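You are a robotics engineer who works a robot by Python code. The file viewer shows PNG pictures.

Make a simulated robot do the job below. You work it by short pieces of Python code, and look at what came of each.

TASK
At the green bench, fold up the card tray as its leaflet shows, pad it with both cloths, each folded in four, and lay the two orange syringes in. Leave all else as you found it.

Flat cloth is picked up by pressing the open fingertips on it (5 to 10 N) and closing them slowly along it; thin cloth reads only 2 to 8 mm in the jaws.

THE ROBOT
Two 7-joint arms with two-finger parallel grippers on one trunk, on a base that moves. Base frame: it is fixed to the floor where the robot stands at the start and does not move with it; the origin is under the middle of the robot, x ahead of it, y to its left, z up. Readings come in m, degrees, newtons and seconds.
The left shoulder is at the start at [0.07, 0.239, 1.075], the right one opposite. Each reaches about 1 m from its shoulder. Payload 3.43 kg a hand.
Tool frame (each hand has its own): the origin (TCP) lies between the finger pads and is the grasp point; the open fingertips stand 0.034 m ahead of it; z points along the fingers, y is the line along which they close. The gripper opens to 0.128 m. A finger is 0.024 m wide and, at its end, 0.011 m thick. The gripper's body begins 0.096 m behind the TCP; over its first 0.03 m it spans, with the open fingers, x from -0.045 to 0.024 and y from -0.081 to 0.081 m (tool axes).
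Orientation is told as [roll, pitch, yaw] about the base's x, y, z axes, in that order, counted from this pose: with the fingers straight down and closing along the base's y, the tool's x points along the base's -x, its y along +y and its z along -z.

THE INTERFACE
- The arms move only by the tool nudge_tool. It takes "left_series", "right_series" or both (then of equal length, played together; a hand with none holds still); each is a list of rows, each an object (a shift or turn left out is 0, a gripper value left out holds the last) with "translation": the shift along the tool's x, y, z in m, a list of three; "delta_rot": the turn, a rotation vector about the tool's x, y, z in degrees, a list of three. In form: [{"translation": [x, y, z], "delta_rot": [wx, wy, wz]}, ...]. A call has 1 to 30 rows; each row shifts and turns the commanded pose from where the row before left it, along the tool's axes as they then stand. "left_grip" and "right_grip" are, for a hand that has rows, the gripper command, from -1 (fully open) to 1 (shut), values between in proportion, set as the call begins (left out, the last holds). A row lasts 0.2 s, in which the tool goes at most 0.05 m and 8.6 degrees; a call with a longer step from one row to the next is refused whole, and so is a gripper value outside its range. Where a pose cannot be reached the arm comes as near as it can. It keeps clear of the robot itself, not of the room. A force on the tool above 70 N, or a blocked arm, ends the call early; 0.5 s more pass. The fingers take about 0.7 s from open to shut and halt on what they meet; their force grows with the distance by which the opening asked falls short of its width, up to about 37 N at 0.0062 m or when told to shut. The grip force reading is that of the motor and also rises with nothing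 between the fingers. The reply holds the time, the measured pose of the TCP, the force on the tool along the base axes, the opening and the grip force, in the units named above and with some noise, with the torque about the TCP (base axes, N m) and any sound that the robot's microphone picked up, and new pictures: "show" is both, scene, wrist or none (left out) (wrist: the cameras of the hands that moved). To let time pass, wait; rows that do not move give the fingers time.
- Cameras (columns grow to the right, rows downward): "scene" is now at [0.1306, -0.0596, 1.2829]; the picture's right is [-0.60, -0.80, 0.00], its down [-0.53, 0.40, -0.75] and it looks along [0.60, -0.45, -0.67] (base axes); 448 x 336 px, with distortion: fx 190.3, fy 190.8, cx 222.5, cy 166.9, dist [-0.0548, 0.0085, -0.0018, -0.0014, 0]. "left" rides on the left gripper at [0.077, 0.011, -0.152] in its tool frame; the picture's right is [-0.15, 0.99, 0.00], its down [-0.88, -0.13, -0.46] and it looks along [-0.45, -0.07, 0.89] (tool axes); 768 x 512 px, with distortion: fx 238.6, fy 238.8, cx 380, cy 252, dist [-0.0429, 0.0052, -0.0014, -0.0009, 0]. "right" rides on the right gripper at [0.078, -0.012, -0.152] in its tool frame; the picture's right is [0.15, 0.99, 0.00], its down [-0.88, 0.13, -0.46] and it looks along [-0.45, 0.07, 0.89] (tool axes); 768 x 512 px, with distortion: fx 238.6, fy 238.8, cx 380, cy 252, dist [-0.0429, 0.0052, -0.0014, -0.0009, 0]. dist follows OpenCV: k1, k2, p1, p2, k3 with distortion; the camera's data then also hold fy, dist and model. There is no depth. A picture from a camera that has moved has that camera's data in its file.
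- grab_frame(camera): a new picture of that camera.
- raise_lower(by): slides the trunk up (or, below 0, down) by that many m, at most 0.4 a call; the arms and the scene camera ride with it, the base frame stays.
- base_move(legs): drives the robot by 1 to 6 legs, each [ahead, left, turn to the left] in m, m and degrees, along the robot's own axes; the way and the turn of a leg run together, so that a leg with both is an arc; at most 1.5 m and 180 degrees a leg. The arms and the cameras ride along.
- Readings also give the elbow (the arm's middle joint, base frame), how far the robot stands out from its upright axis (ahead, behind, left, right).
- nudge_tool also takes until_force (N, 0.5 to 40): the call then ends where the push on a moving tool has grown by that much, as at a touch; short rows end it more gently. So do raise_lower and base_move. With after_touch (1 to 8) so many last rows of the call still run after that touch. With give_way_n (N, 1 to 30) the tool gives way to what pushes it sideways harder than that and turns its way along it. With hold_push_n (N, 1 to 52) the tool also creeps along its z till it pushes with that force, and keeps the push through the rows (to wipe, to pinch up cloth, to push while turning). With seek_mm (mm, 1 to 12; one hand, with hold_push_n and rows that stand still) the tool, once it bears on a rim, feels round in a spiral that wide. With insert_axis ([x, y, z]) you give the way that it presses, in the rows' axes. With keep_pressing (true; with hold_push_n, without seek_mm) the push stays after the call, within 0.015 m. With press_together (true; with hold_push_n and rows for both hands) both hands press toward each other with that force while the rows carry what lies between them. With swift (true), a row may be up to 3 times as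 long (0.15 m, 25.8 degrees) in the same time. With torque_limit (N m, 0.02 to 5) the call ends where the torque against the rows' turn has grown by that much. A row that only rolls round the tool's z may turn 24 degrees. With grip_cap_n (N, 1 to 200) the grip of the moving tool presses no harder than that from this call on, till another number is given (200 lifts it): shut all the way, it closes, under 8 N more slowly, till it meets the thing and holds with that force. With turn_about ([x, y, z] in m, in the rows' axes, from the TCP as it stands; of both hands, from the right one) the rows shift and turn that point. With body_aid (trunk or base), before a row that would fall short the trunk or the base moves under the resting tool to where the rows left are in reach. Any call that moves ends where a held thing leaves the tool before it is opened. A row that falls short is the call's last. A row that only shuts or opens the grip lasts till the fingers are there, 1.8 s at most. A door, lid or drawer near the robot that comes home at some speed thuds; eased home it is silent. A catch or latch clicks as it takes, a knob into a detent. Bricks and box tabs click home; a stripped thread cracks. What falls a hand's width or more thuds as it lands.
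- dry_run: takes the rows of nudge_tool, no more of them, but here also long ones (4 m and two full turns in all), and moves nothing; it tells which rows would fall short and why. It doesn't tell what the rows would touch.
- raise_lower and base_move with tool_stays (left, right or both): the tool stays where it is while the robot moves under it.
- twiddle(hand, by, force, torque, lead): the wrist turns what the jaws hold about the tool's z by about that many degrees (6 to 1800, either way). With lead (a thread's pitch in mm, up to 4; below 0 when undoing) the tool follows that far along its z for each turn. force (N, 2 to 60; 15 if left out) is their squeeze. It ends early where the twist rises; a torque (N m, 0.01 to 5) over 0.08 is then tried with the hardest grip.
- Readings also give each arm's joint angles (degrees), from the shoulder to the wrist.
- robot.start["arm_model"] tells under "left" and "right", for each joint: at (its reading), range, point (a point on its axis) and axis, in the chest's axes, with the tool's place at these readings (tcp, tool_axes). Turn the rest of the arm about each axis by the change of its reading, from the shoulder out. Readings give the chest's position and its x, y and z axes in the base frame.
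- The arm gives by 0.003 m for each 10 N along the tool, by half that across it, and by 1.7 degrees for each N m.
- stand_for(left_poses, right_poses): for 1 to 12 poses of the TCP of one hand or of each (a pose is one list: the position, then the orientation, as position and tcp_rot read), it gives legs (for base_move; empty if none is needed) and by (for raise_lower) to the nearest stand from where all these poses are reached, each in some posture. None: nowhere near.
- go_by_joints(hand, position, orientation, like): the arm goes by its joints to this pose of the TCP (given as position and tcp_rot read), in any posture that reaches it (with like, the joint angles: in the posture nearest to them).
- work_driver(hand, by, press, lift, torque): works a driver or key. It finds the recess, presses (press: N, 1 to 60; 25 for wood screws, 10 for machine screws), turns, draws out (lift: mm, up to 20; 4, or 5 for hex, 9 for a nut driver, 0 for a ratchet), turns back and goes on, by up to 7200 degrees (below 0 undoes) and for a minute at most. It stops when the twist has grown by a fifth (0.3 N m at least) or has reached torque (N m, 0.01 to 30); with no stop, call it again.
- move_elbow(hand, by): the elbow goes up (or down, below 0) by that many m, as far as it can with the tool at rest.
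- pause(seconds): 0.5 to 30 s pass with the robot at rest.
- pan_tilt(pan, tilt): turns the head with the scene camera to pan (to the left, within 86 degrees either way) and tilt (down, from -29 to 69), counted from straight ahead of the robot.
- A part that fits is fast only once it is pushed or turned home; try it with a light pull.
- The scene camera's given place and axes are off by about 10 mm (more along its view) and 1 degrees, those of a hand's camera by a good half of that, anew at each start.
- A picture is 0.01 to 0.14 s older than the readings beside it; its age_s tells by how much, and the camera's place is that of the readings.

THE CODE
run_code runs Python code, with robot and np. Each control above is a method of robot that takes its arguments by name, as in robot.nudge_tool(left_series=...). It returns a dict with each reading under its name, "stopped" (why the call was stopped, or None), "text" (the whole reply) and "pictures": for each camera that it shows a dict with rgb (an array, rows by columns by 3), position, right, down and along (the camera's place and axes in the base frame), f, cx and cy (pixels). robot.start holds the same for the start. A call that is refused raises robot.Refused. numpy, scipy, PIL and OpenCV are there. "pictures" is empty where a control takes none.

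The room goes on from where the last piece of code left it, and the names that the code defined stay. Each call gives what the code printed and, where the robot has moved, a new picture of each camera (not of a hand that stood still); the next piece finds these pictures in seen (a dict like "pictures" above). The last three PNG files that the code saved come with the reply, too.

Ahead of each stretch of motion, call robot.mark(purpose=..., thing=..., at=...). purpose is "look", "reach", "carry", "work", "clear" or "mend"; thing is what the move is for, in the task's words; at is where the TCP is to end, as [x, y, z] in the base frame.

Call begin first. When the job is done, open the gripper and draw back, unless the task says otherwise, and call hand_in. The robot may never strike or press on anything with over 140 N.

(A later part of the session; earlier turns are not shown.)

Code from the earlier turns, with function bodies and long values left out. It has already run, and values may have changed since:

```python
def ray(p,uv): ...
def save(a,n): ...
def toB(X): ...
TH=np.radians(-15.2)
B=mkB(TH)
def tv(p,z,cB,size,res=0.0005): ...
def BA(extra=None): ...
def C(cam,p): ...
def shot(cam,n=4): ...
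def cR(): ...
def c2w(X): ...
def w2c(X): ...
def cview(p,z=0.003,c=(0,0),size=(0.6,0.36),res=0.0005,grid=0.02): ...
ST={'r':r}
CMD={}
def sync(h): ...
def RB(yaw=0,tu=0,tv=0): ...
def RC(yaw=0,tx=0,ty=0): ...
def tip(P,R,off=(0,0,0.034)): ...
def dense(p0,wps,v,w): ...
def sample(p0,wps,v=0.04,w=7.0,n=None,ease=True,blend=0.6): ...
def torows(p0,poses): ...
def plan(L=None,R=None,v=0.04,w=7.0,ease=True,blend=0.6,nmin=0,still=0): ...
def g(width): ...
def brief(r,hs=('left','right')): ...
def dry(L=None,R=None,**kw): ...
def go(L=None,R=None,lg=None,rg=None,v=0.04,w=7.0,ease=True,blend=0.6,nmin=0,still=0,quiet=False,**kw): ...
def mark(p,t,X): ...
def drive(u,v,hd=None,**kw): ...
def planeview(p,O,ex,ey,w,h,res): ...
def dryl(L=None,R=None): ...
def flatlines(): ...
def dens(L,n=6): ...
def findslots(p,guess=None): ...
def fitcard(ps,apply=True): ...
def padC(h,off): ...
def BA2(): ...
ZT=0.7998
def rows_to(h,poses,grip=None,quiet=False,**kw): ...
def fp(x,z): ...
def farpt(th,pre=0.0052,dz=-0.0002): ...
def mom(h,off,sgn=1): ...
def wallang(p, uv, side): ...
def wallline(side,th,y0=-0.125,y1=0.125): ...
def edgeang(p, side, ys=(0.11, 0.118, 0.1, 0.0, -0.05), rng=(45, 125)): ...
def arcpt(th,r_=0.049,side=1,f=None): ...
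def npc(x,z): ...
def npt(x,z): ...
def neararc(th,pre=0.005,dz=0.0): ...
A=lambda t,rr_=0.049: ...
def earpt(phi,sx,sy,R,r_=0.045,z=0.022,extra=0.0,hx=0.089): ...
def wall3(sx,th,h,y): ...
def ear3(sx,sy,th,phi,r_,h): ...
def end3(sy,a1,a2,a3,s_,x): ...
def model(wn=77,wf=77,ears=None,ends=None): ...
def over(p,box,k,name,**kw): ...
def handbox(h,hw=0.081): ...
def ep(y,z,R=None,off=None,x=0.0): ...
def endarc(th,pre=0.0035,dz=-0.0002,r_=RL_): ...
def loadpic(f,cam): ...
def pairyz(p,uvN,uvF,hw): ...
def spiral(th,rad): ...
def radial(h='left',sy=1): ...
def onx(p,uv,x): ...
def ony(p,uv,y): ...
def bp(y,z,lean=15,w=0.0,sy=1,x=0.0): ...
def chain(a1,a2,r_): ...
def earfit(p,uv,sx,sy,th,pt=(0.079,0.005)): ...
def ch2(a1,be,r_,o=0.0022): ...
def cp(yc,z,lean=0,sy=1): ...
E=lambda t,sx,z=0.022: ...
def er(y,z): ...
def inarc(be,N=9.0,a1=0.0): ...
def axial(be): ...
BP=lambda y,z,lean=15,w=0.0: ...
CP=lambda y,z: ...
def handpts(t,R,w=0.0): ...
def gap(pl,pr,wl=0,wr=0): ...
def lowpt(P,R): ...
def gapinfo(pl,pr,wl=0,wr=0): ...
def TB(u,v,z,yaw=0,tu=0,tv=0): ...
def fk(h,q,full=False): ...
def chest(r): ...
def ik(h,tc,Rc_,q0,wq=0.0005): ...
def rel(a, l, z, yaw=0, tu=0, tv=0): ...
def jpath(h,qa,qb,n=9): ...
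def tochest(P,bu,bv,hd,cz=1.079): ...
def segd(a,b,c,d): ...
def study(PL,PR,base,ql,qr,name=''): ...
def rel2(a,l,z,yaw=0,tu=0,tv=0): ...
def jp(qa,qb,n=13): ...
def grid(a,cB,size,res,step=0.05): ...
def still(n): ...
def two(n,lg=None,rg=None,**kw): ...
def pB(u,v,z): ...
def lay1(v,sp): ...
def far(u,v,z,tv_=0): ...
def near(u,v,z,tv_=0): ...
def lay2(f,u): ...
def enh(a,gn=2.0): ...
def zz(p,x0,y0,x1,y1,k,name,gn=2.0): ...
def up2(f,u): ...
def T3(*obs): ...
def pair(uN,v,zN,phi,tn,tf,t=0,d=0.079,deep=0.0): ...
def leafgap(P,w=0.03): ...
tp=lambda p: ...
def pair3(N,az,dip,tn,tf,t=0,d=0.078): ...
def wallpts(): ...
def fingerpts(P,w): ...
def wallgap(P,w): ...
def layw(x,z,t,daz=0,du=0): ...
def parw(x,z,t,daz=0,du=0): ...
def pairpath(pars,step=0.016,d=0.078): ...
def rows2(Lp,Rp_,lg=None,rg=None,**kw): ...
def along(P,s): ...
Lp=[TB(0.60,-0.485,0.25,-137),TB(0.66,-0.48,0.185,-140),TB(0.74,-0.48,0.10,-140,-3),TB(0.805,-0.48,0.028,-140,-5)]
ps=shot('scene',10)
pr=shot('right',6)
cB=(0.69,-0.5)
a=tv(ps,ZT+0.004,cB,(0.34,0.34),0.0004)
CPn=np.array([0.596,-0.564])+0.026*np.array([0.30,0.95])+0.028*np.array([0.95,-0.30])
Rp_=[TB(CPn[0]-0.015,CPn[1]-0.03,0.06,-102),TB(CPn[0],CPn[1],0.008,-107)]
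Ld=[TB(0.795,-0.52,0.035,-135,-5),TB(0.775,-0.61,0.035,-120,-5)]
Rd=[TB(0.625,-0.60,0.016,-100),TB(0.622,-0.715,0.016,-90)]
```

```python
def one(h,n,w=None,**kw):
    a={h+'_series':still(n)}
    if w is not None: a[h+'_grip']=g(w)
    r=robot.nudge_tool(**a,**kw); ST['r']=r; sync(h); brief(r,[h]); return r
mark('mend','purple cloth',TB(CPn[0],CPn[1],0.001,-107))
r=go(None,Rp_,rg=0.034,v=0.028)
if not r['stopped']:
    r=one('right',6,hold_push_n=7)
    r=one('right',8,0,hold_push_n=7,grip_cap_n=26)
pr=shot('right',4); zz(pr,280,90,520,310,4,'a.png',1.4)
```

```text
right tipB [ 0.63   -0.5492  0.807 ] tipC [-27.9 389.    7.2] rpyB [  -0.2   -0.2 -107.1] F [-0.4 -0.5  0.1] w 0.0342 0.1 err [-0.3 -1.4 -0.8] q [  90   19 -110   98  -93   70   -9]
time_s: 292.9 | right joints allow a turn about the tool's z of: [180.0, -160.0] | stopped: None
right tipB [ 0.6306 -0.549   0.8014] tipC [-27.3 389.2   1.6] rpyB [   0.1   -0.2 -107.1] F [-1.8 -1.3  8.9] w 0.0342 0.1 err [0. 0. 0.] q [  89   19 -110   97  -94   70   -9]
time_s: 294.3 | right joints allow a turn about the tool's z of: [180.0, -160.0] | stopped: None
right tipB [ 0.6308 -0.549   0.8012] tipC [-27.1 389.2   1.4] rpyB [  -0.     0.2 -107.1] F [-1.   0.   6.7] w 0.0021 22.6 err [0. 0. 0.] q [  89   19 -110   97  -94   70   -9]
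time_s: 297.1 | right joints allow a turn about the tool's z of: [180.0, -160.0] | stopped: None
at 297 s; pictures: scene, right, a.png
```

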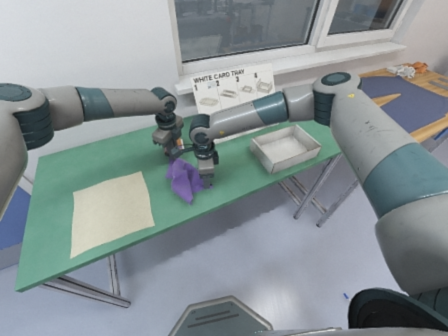

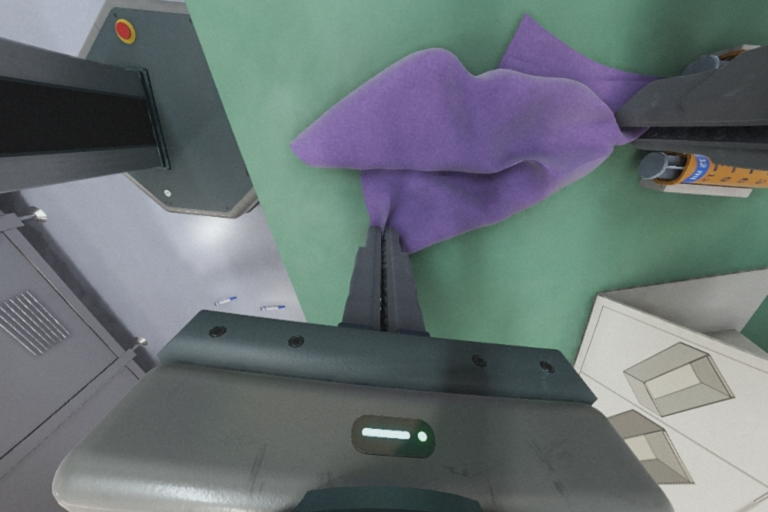

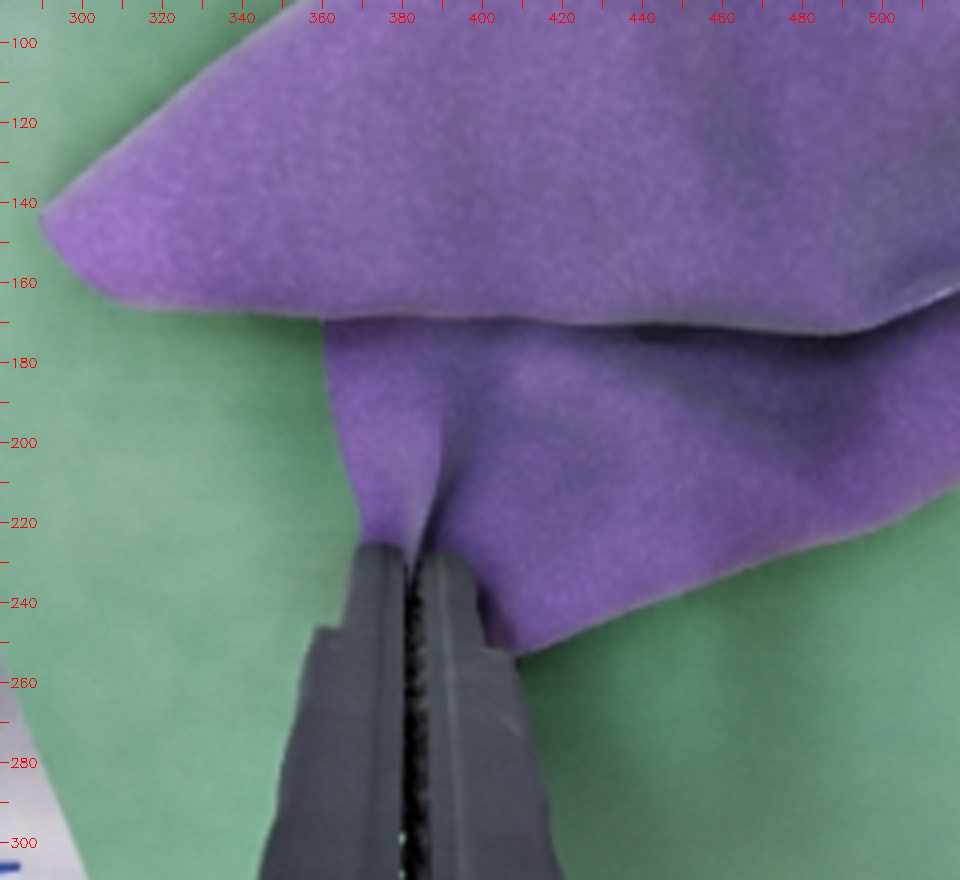

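```python
Ld=[TB(0.802,-0.505,0.03,-138,-5),TB(0.785,-0.61,0.03,-125,-5)]; Rd=[TB(0.629,-0.575,0.013,-104),TB(0.622,-0.715,0.013,-90)]
P=plan(Ld,Rd,v=0.02); print(min(gap(a,b,0.008,0.004) for a,b in zip(P['left'],P['right'])),min(leafgap(a,0.008) for a in P['left']),max(np.linalg.norm(tp(a)-tp(b)) for a,b in zip(P['left'],P['right'])))
mark('mend','purple cloth',Rd[-1])
r=go(Ld,Rd,v=0.02)
ps=shot('scene',10); pr=shot('right',6); pl=shot('left',6)
cB=(0.69,-0.58)
a=tv(pr,ZT+0.004,cB,(0.36,0.34),0.0004); save(grid(enh(a,1.6),cB,0,0.0004,0.02),'a.png')
a=tv(ps,ZT+0.004,cB,(0.36,0.34),0.0004); save(grid(enh(a,1.6),cB,0,0.0004,0.02),'b.png')
```

```text
0.04118816870141304 0.055211441948354055 0.19463555687489376
left tipB [ 0.7863 -0.6112  0.8293] tipC [129.3 329.4  29.5] rpyB [   4.     2.9 -124.9] F [ 0.4  0.5 -0.4] w 0.0075 36.6 err [ 1.3 -1.3 -0.5] q [  89   -7 -111   46   99  -72  -58]
right tipB [ 0.6217 -0.7161  0.8104] tipC [-33.7 222.   10.6] rpyB [ -0.3  -0.5 -90.1] F [-0.2 -0.3 -0.1] w 0.0021 22.8 err [-0.2 -0.8 -2.4] q [  92   36 -112   98  -92   69  -44]
time_s: 300.0 | left joints allow a turn about the tool's z of: [110.0, -230.0] | right joints allow a turn about the tool's z of: [210.0, -120.0] | stopped: None
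at 300 s; pictures: scene, right, left, a.png, b.png
```

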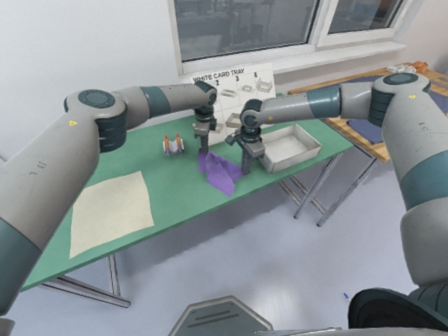

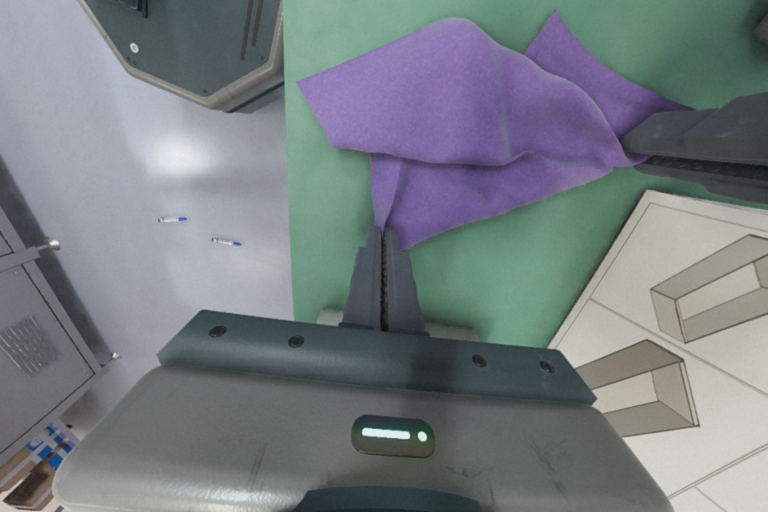

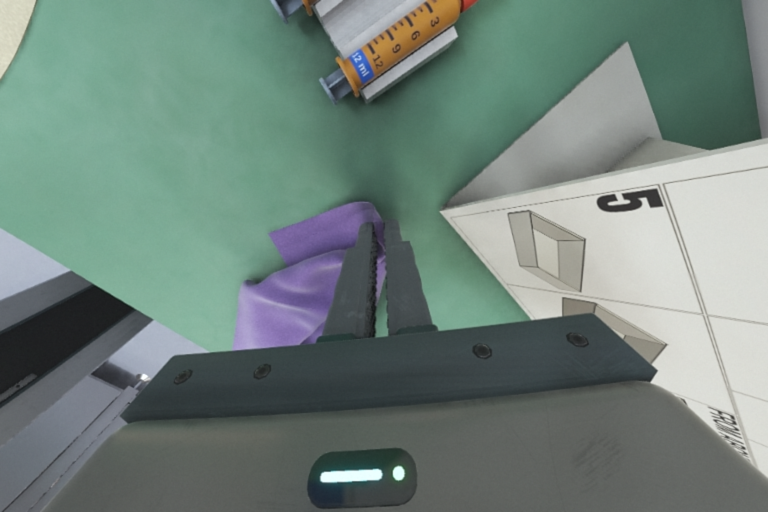

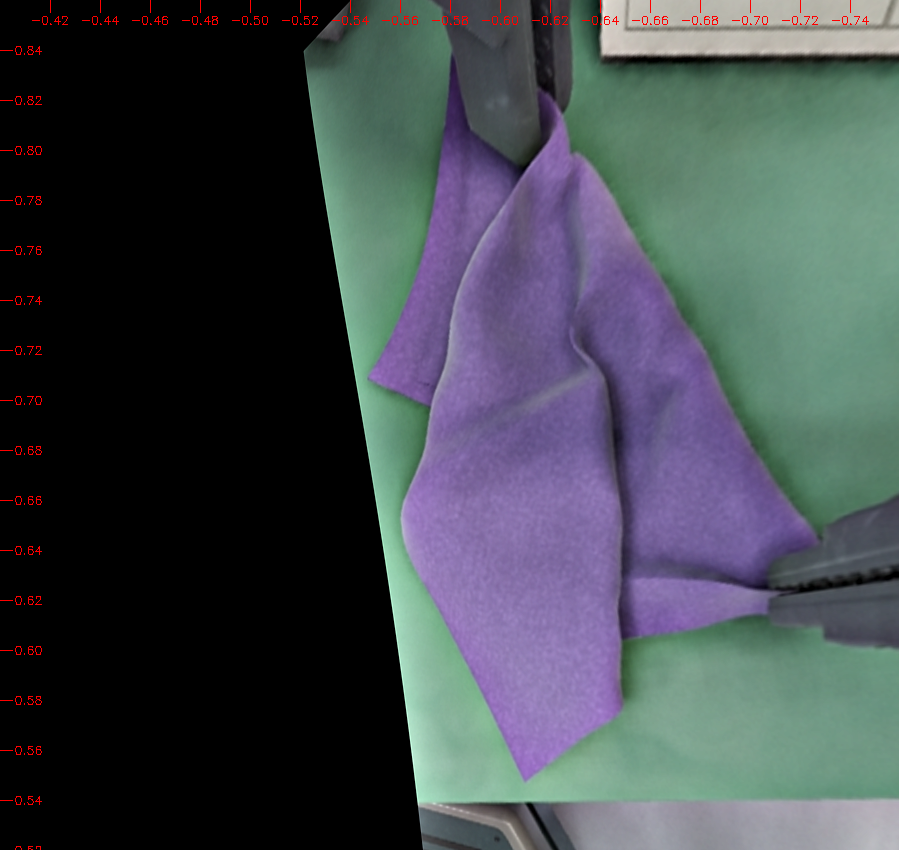

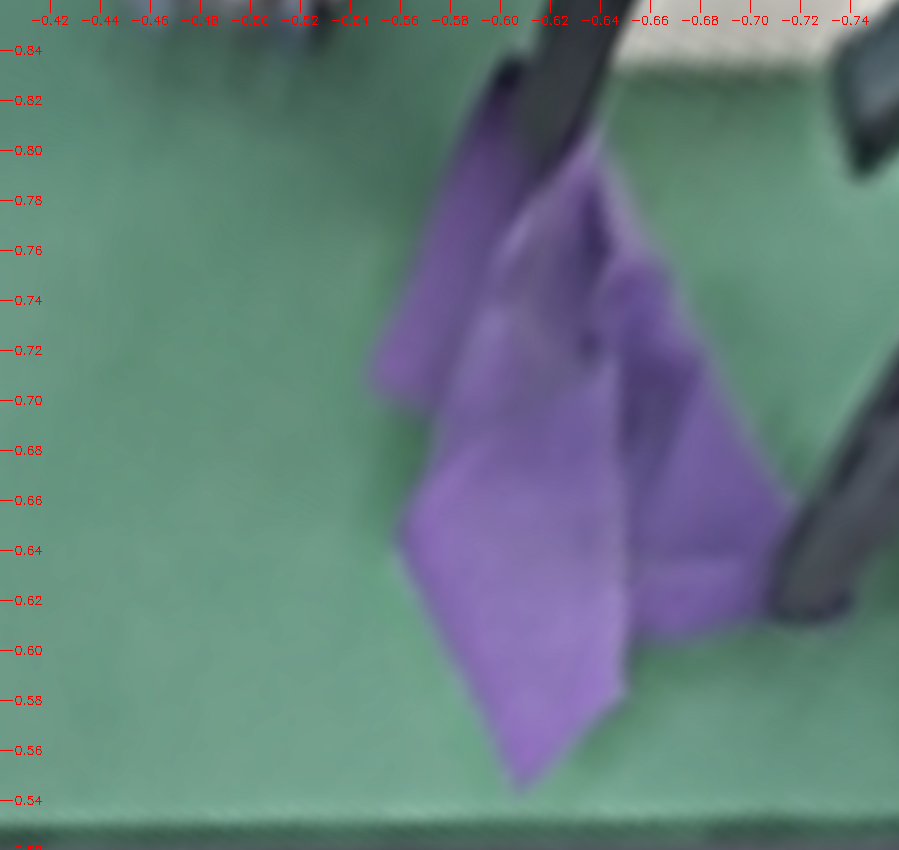

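```python
DPn=np.array([0.548,-0.610])+0.019*np.array([0.61,-0.79])+0.026*np.array([0.79,0.61]); print(DPn)
Ld=[TB(0.786,-0.611,0.036,-125,-5)+(0.004,),TB(0.775,-0.60,0.075,-118,-5)+(0.025,),TB(0.68,-0.565,0.085,-85,-2),TB(DPn[0]+0.005,DPn[1]+0.012,0.05,-55),TB(DPn[0],DPn[1],0.009,-52)]
Rd=[TB(0.622,-0.716,0.018,-90,0,-16),TB(0.622,-0.717,0.02,-90,0,-30)]
dry(Ld,Rd,v=0.028)
P=plan(Ld,Rd,v=0.028); print([float(round(gap(a,b,0.03,0.004),3)) for a,b in zip(P['left'],P['right'])],wallgap(Rd[-1],0.004))
```

```text
[ 0.5801 -0.6091]
15 rows: every row is in reach
[0.052, 0.056, 0.055, 0.051, 0.043, 0.039, 0.042, 0.052, 0.056, 0.053, 0.051, 0.049, 0.049, 0.05, 0.054] 0.0451
at 300 s; pictures: scene
```

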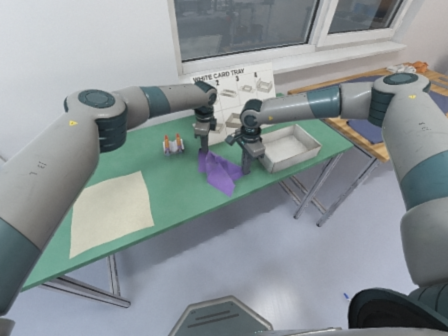

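```python
mark('mend','purple cloth',TB(DPn[0],DPn[1],0.001,-52))
r=go(Ld,Rd,lg=0.031,v=0.028)
pl=shot('left',4); ps=shot('scene',8)
cB=(0.64,-0.62)
a=tv(pl,ZT+0.002,cB,(0.26,0.26),0.0003); save(grid(enh(a,1.6),cB,0,0.0003,0.02),'a.png')
```

```text
left tipB [ 0.5807 -0.6093  0.8085] tipC [-76.3 328.1   8.7] rpyB [ -0.2   0.  -51.9] F [-0.   0.9  0.3] w 0.0306 0.0 err [ 0.6 -0.1 -0.3] q [  95   -4 -118   86   98  -62   50]
right tipB [ 0.6214 -0.7172  0.8167] tipC [-33.9 220.8  16.9] rpyB [ -0.2  29.6 -90. ] F [ 0.7 -0.5  0.6] w 0.0021 22.8 err [-0.5 -0.  -2.9] q [ 81  46 -99  86 -66  64 -75]
time_s: 303.6 | left joints allow a turn about the tool's z of: [220.0, -140.0] | right joints allow a turn about the tool's z of: [270.0, -100.0] | stopped: None
at 304 s; pictures: scene, right, left, a.png
```

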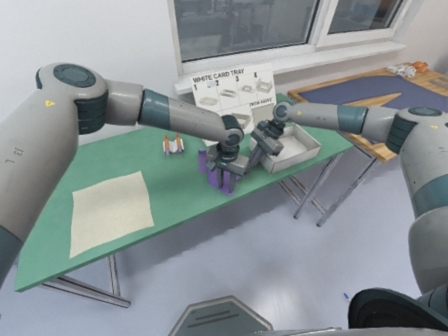

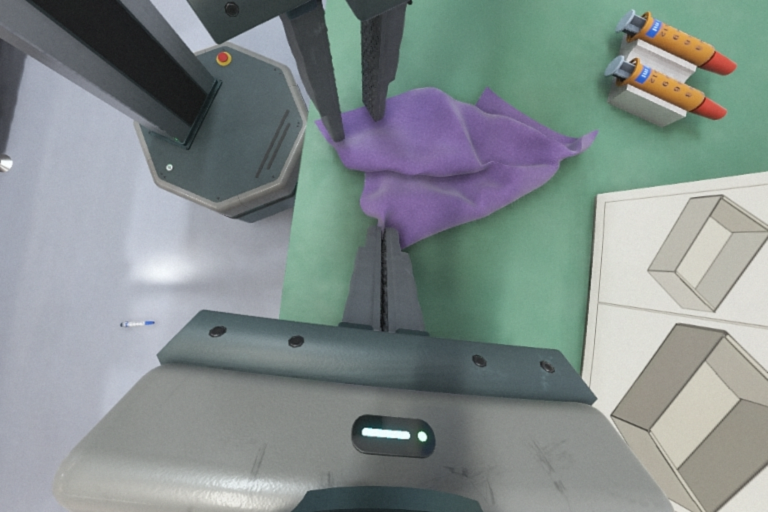

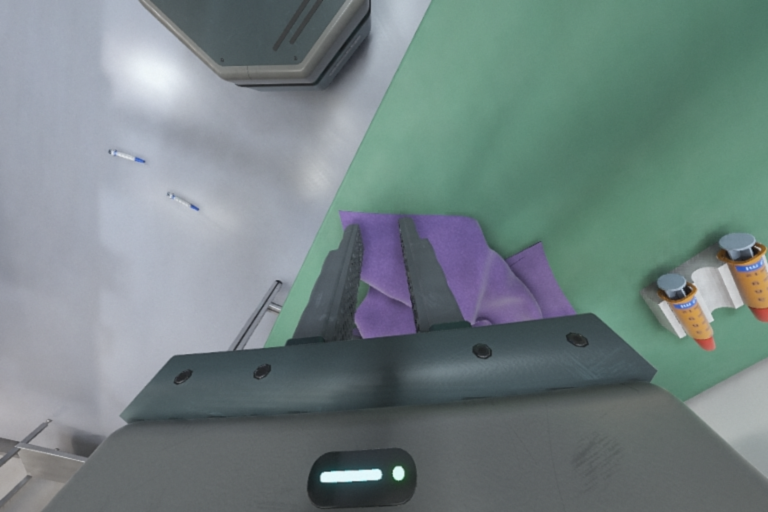

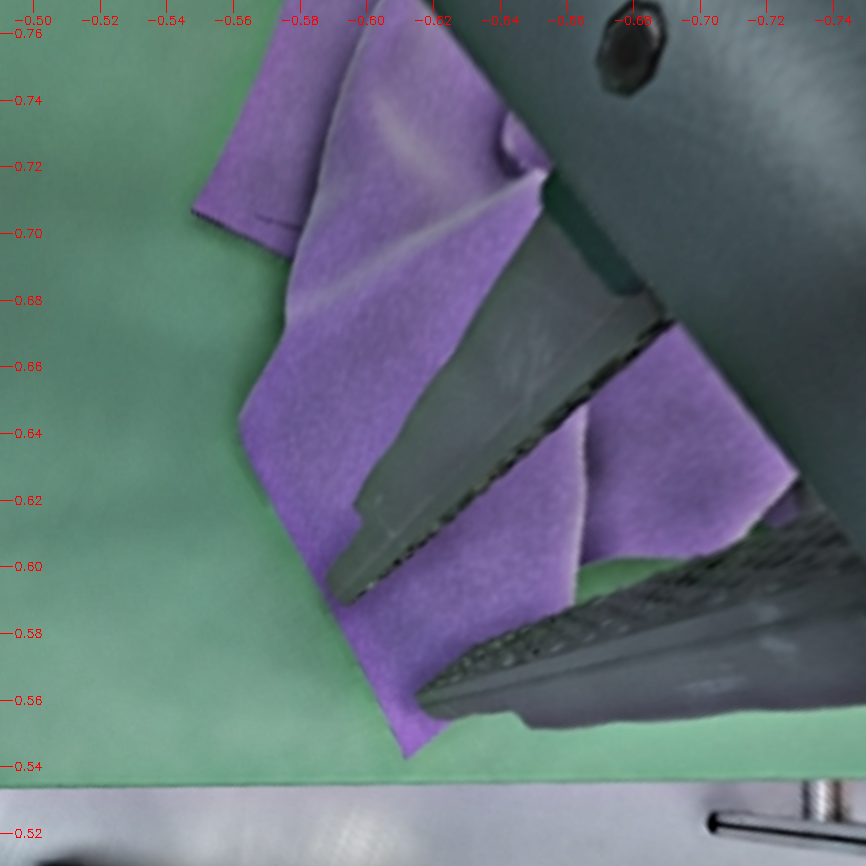

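```python
r=one('left',6,hold_push_n=7)
r=one('left',8,0,hold_push_n=7,grip_cap_n=26)
pr=shot('right',4); zz(pr,290,60,620,270,3,'a.png',1.4)
```

```text
left tipB [ 0.5813 -0.61    0.8009] tipC [-75.7 327.4   1.1] rpyB [ -0.2  -0.1 -51.9] F [0.1 1.7 9.6] w 0.0306 0.1 err [0. 0. 0.] q [  94   -4 -118   85   98  -62   50]
time_s: 305.0 | left joints allow a turn about the tool's z of: [220.0, -140.0] | stopped: None
left tipB [ 0.5811 -0.6106  0.8009] tipC [-75.8 326.8   1.1] rpyB [ -0.2  -0.1 -51.8] F [-0.1  0.6  6.9] w 0.0018 22.9 err [0. 0. 0.] q [  94   -4 -118   85   97  -62   50]
time_s: 307.8 | left joints allow a turn about the tool's z of: [220.0, -140.0] | stopped: None
at 308 s; pictures: scene, left, a.png
```

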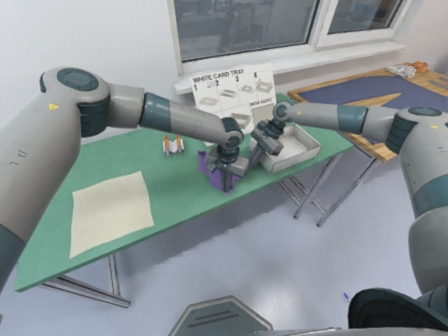

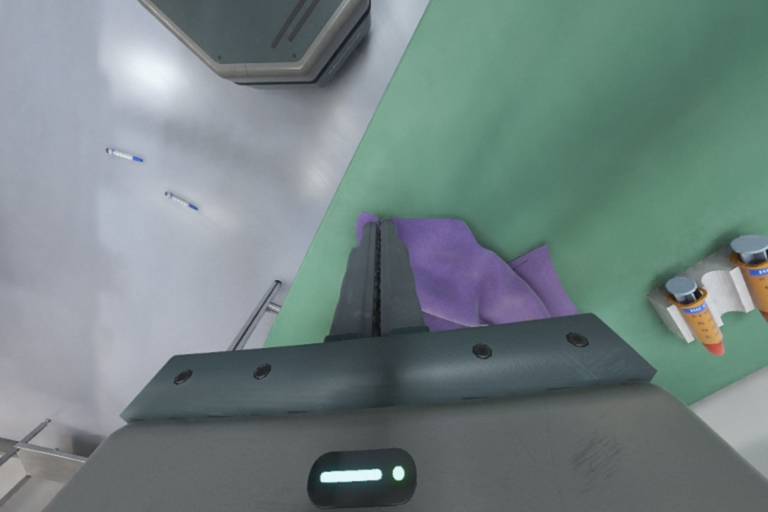

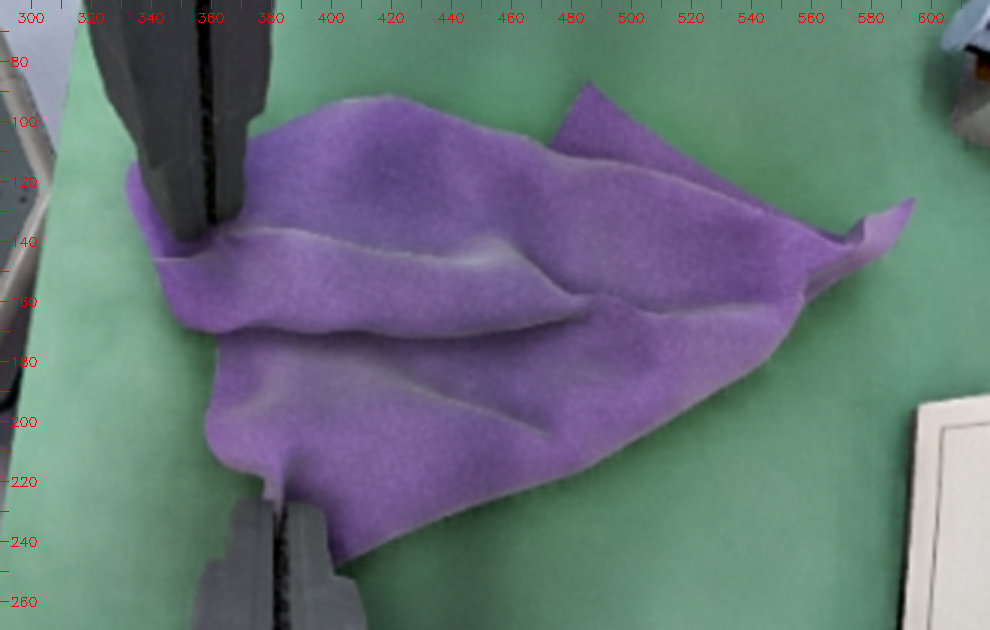

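```python
Ld=[TB(0.582,-0.602,0.014,-54)+(0.006,),TB(0.59,-0.50,0.10,-80),TB(0.58,-0.396,0.255,-90)]
Rd=[TB(0.621,-0.714,0.03,-90,0,-28)+(0.006,),TB(0.605,-0.685,0.105,-90,0,-12),TB(0.58,-0.606,0.255,-90)]
P=plan(Ld,Rd,v=0.025); print([float(round(gap(a,b,0.004,0.004),3)) for a,b in zip(P['left'],P['right'])]); dd=[float(round(np.linalg.norm(tp(a)-tp(b)),3)) for a,b in zip(P['left'],P['right'])]; print(dd)
if max(dd)<0.2125:
    mark('mend','purple cloth',Ld[-1])
    r=go(Ld,Rd,v=0.025)
    ps=shot('scene',10); zz(ps,125,85,245,215,8,'c.png',1.4)
```

```text
[0.057, 0.055, 0.053, 0.053, 0.053, 0.053, 0.054, 0.057, 0.061, 0.06, 0.06, 0.06, 0.06, 0.062, 0.063, 0.064, 0.065]
[0.116, 0.118, 0.119, 0.127, 0.137, 0.148, 0.159, 0.169, 0.177, 0.181, 0.186, 0.19, 0.194, 0.199, 0.203, 0.208, 0.21]
left tipB [ 0.5798 -0.3959  1.0534] tipC [-80.4 541.5 253.6] rpyB [  0.    0.2 -90.1] F [-0.1  0.7 -0.7] w 0.0018 22.6 err [-0.2 -0.  -1.4] q [ 119   27 -107  117  112  -77    8]
right tipB [ 0.5798 -0.604   1.052 ] tipC [-77.2 333.4 252.2] rpyB [ -0.2  -0.1 -90.1] F [-0.1 -0.5 -0.5] w 0.0021 22.0 err [-0.1  2.  -2.8] q [ 112   31 -101  109  -72   84  -30]
time_s: 312.2 | left joints allow a turn about the tool's z of: [180.0, -190.0] | right joints allow a turn about the tool's z of: [220.0, -140.0] | stopped: None
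at 313 s; pictures: scene, right, left, c.png
```

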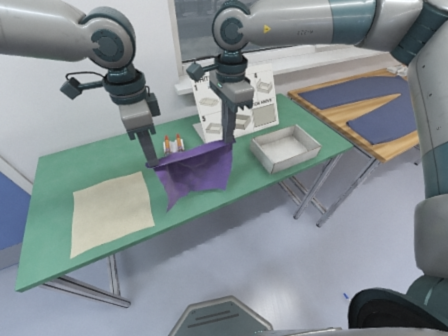

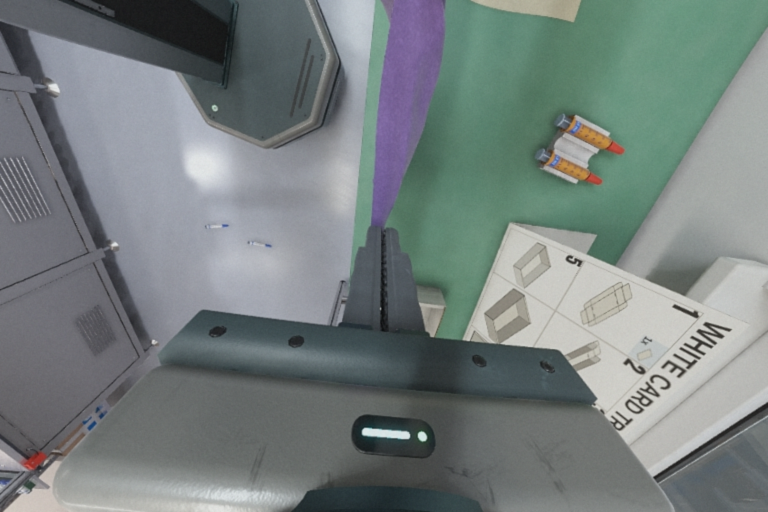

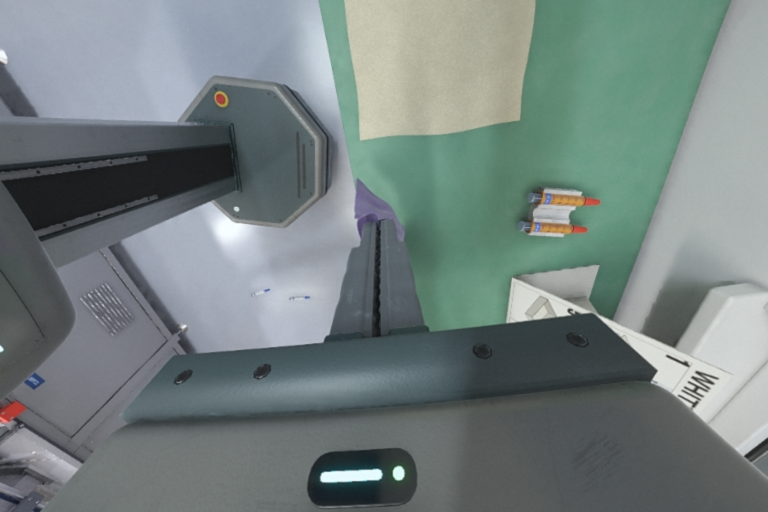

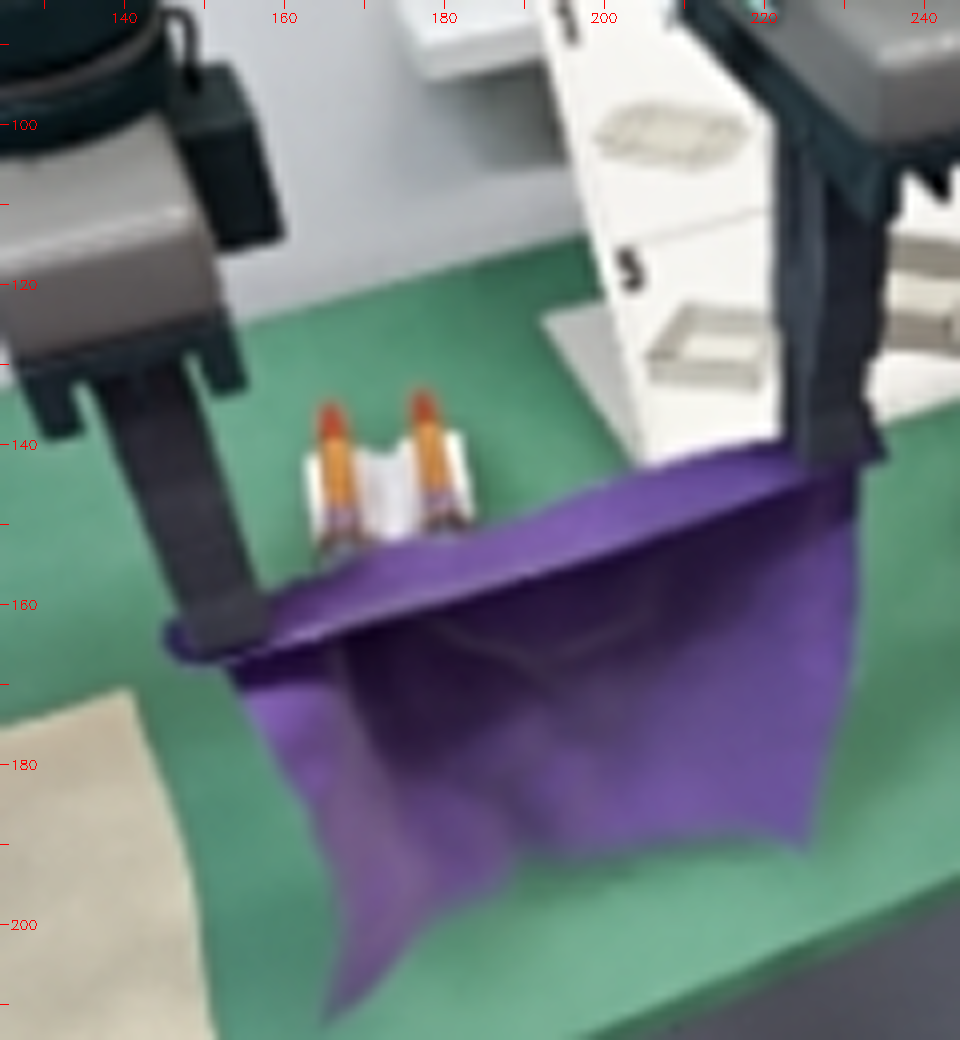

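```python
pl=shot('left',6); pr=shot('right',6); ps=shot('scene',16)
print('BL',T3((pl,(357,179)),(ps,(165.5,212.5))))
def onu(p,q,u):
    c=toB(p['position']); d=ray(p,q); d=d[1] if isinstance(d,tuple) else d; d=B.T@d; return (c+d*(u-c[0])/d[0]-[0,0,ZT]).round(3)
for q in [(225,191),(190,191),(180,198),(205,190),(216,188)]: print(q,onu(ps,q,0.57),onu(ps,q,0.59))
zz(ps,150,150,240,220,12,'a.png',2.0); zz(pl,335,160,425,260,9,'b.png',1.5); zz(pr,340,0,480,240,4,'c.png',1.5)
```

```text
BL (array([ 0.5459, -0.3801,  0.0678]), [1.1, 0.5])
(225, 191) [ 0.57  -0.6    0.014] [ 0.59  -0.611 -0.019]
(190, 191) [ 0.57  -0.471  0.095] [ 0.59  -0.475  0.066]
(180, 198) [ 0.57  -0.435  0.078] [ 0.59  -0.437  0.048]
(205, 190) [ 0.57  -0.522  0.069] [ 0.59  -0.529  0.039]
(216, 188) [ 0.57  -0.563  0.055] [ 0.59  -0.572  0.025]
at 314 s; pictures: a.png, b.png, c.png
```

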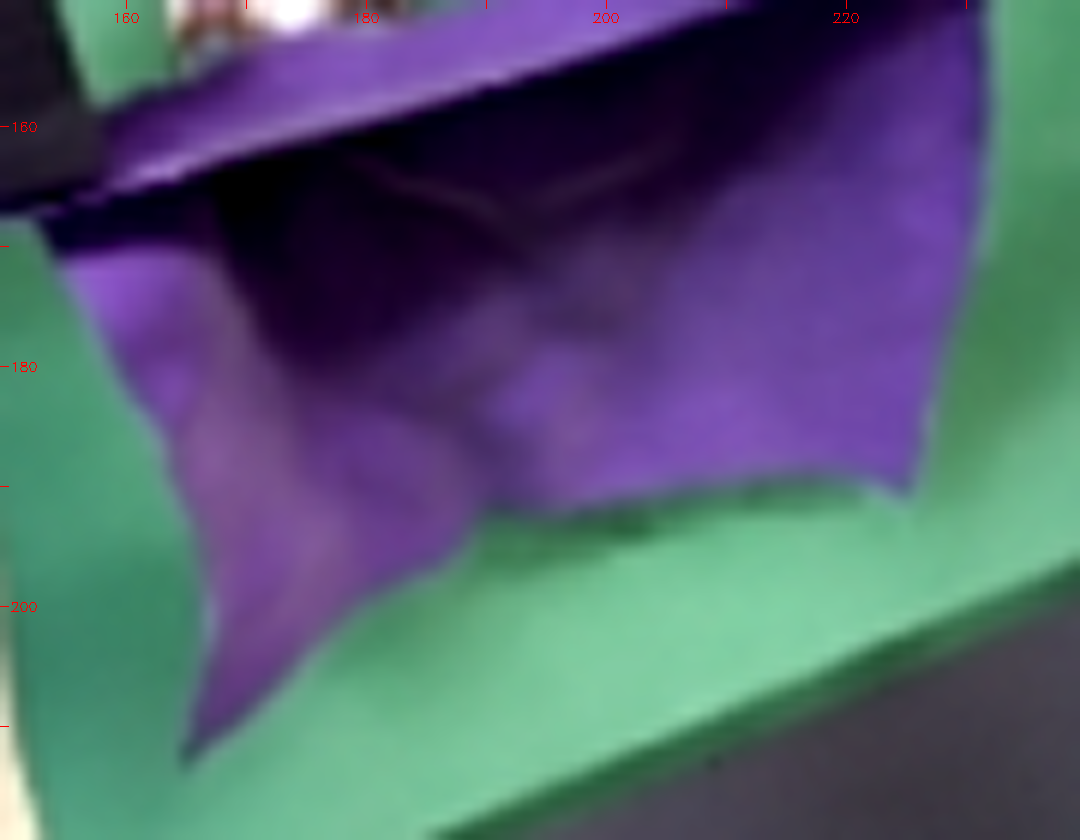

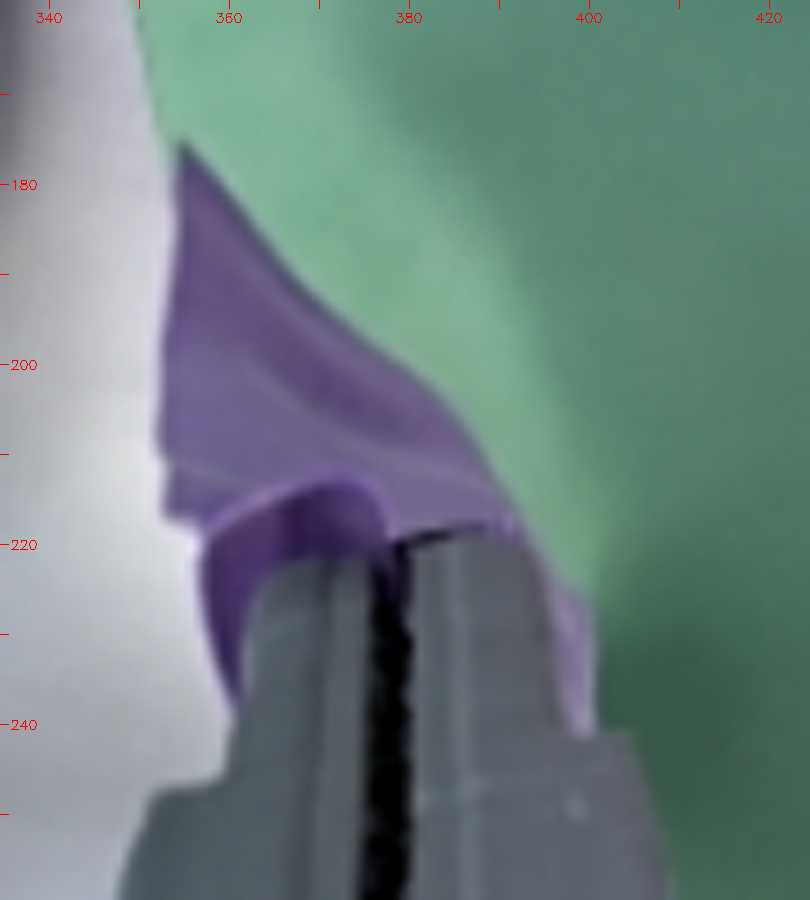

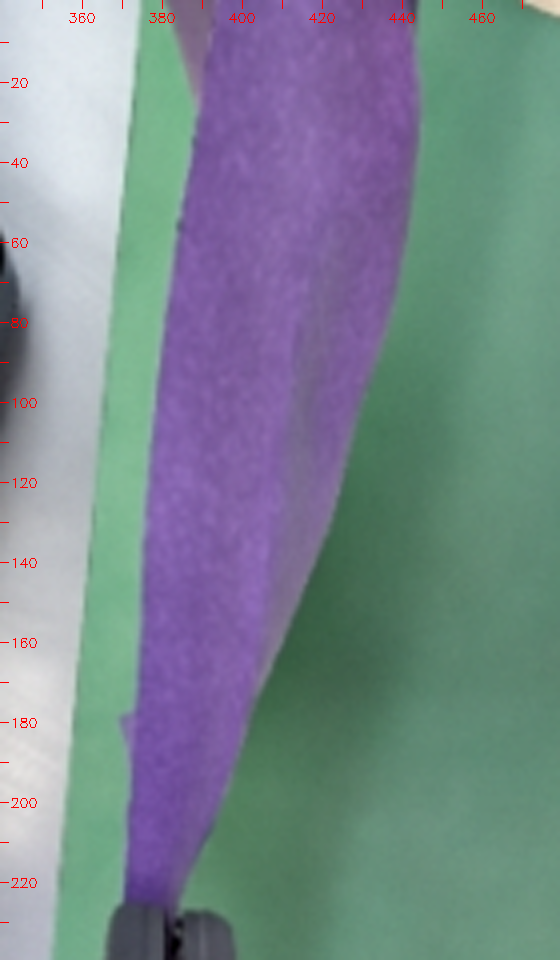

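```python
def flat(v): return [TB(0.583,v,0.213,-90),TB(0.655,v,0.158,-90,3),TB(0.735,v,0.08,-90,7),TB(0.792,v,0.015,-90,10)]
Ld,Rd=flat(-0.384),flat(-0.594)
dry(Ld+[TB(0.805,-0.384,0.06,-90,10)],Rd+[TB(0.805,-0.594,0.06,-90,10)],v=0.02); print(leafgap(Rd[-1],0.03),leafgap(TB(0.805,-0.594,0.06,-90,10),0.03))
```

```text
21 rows: every row is in reach
0.03642809466593409 0.045672404827469384
at 314 s; pictures: scene
```

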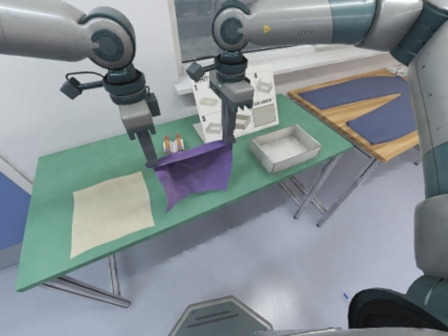

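```python
mark('mend','purple cloth',Ld[-1])
r=go(Ld,Rd,v=0.02)
ps=shot('scene',12); pr=shot('right',6); pl=shot('left',6)
cB=(0.69,-0.49)
a=tv(ps,ZT+0.002,cB,(0.36,0.34),0.0004); save(grid(enh(a,1.8),cB,0,0.0004,0.02),'a.png')
a=tv(pr,ZT+0.002,cB,(0.36,0.34),0.0004); save(grid(enh(a,1.8),cB,0,0.0004,0.02),'b.png')
a=tv(pl,ZT+0.002,cB,(0.36,0.34),0.0004); save(grid(enh(a,1.8),cB,0,0.0004,0.02),'c.png')
```

```text
left tipB [ 0.7927 -0.3837  0.8131] tipC [132.3 557.   13.3] rpyB [ -9.7   0.1 -90.2] F [-0.   0.9  0.2] w 0.0018 22.3 err [ 0.6  0.2 -1.7] q [  90   20 -113   66  108  -75  -34]
right tipB [ 0.7947 -0.5922  0.8106] tipC [137.4 348.5  10.8] rpyB [ -9.9  -0.4 -90.1] F [-0.2 -0.1 -0.3] w 0.0021 22.7 err [ 2.6  2.  -4.2] q [  84   -4 -106   27  -76   86  -75]
time_s: 318.8 | left joints allow a turn about the tool's z of: [130.0, -220.0] | right joints allow a turn about the tool's z of: [250.0, -90.0] | stopped: None
at 319 s; pictures: scene, right, left, a.png, b.png, c.png
```

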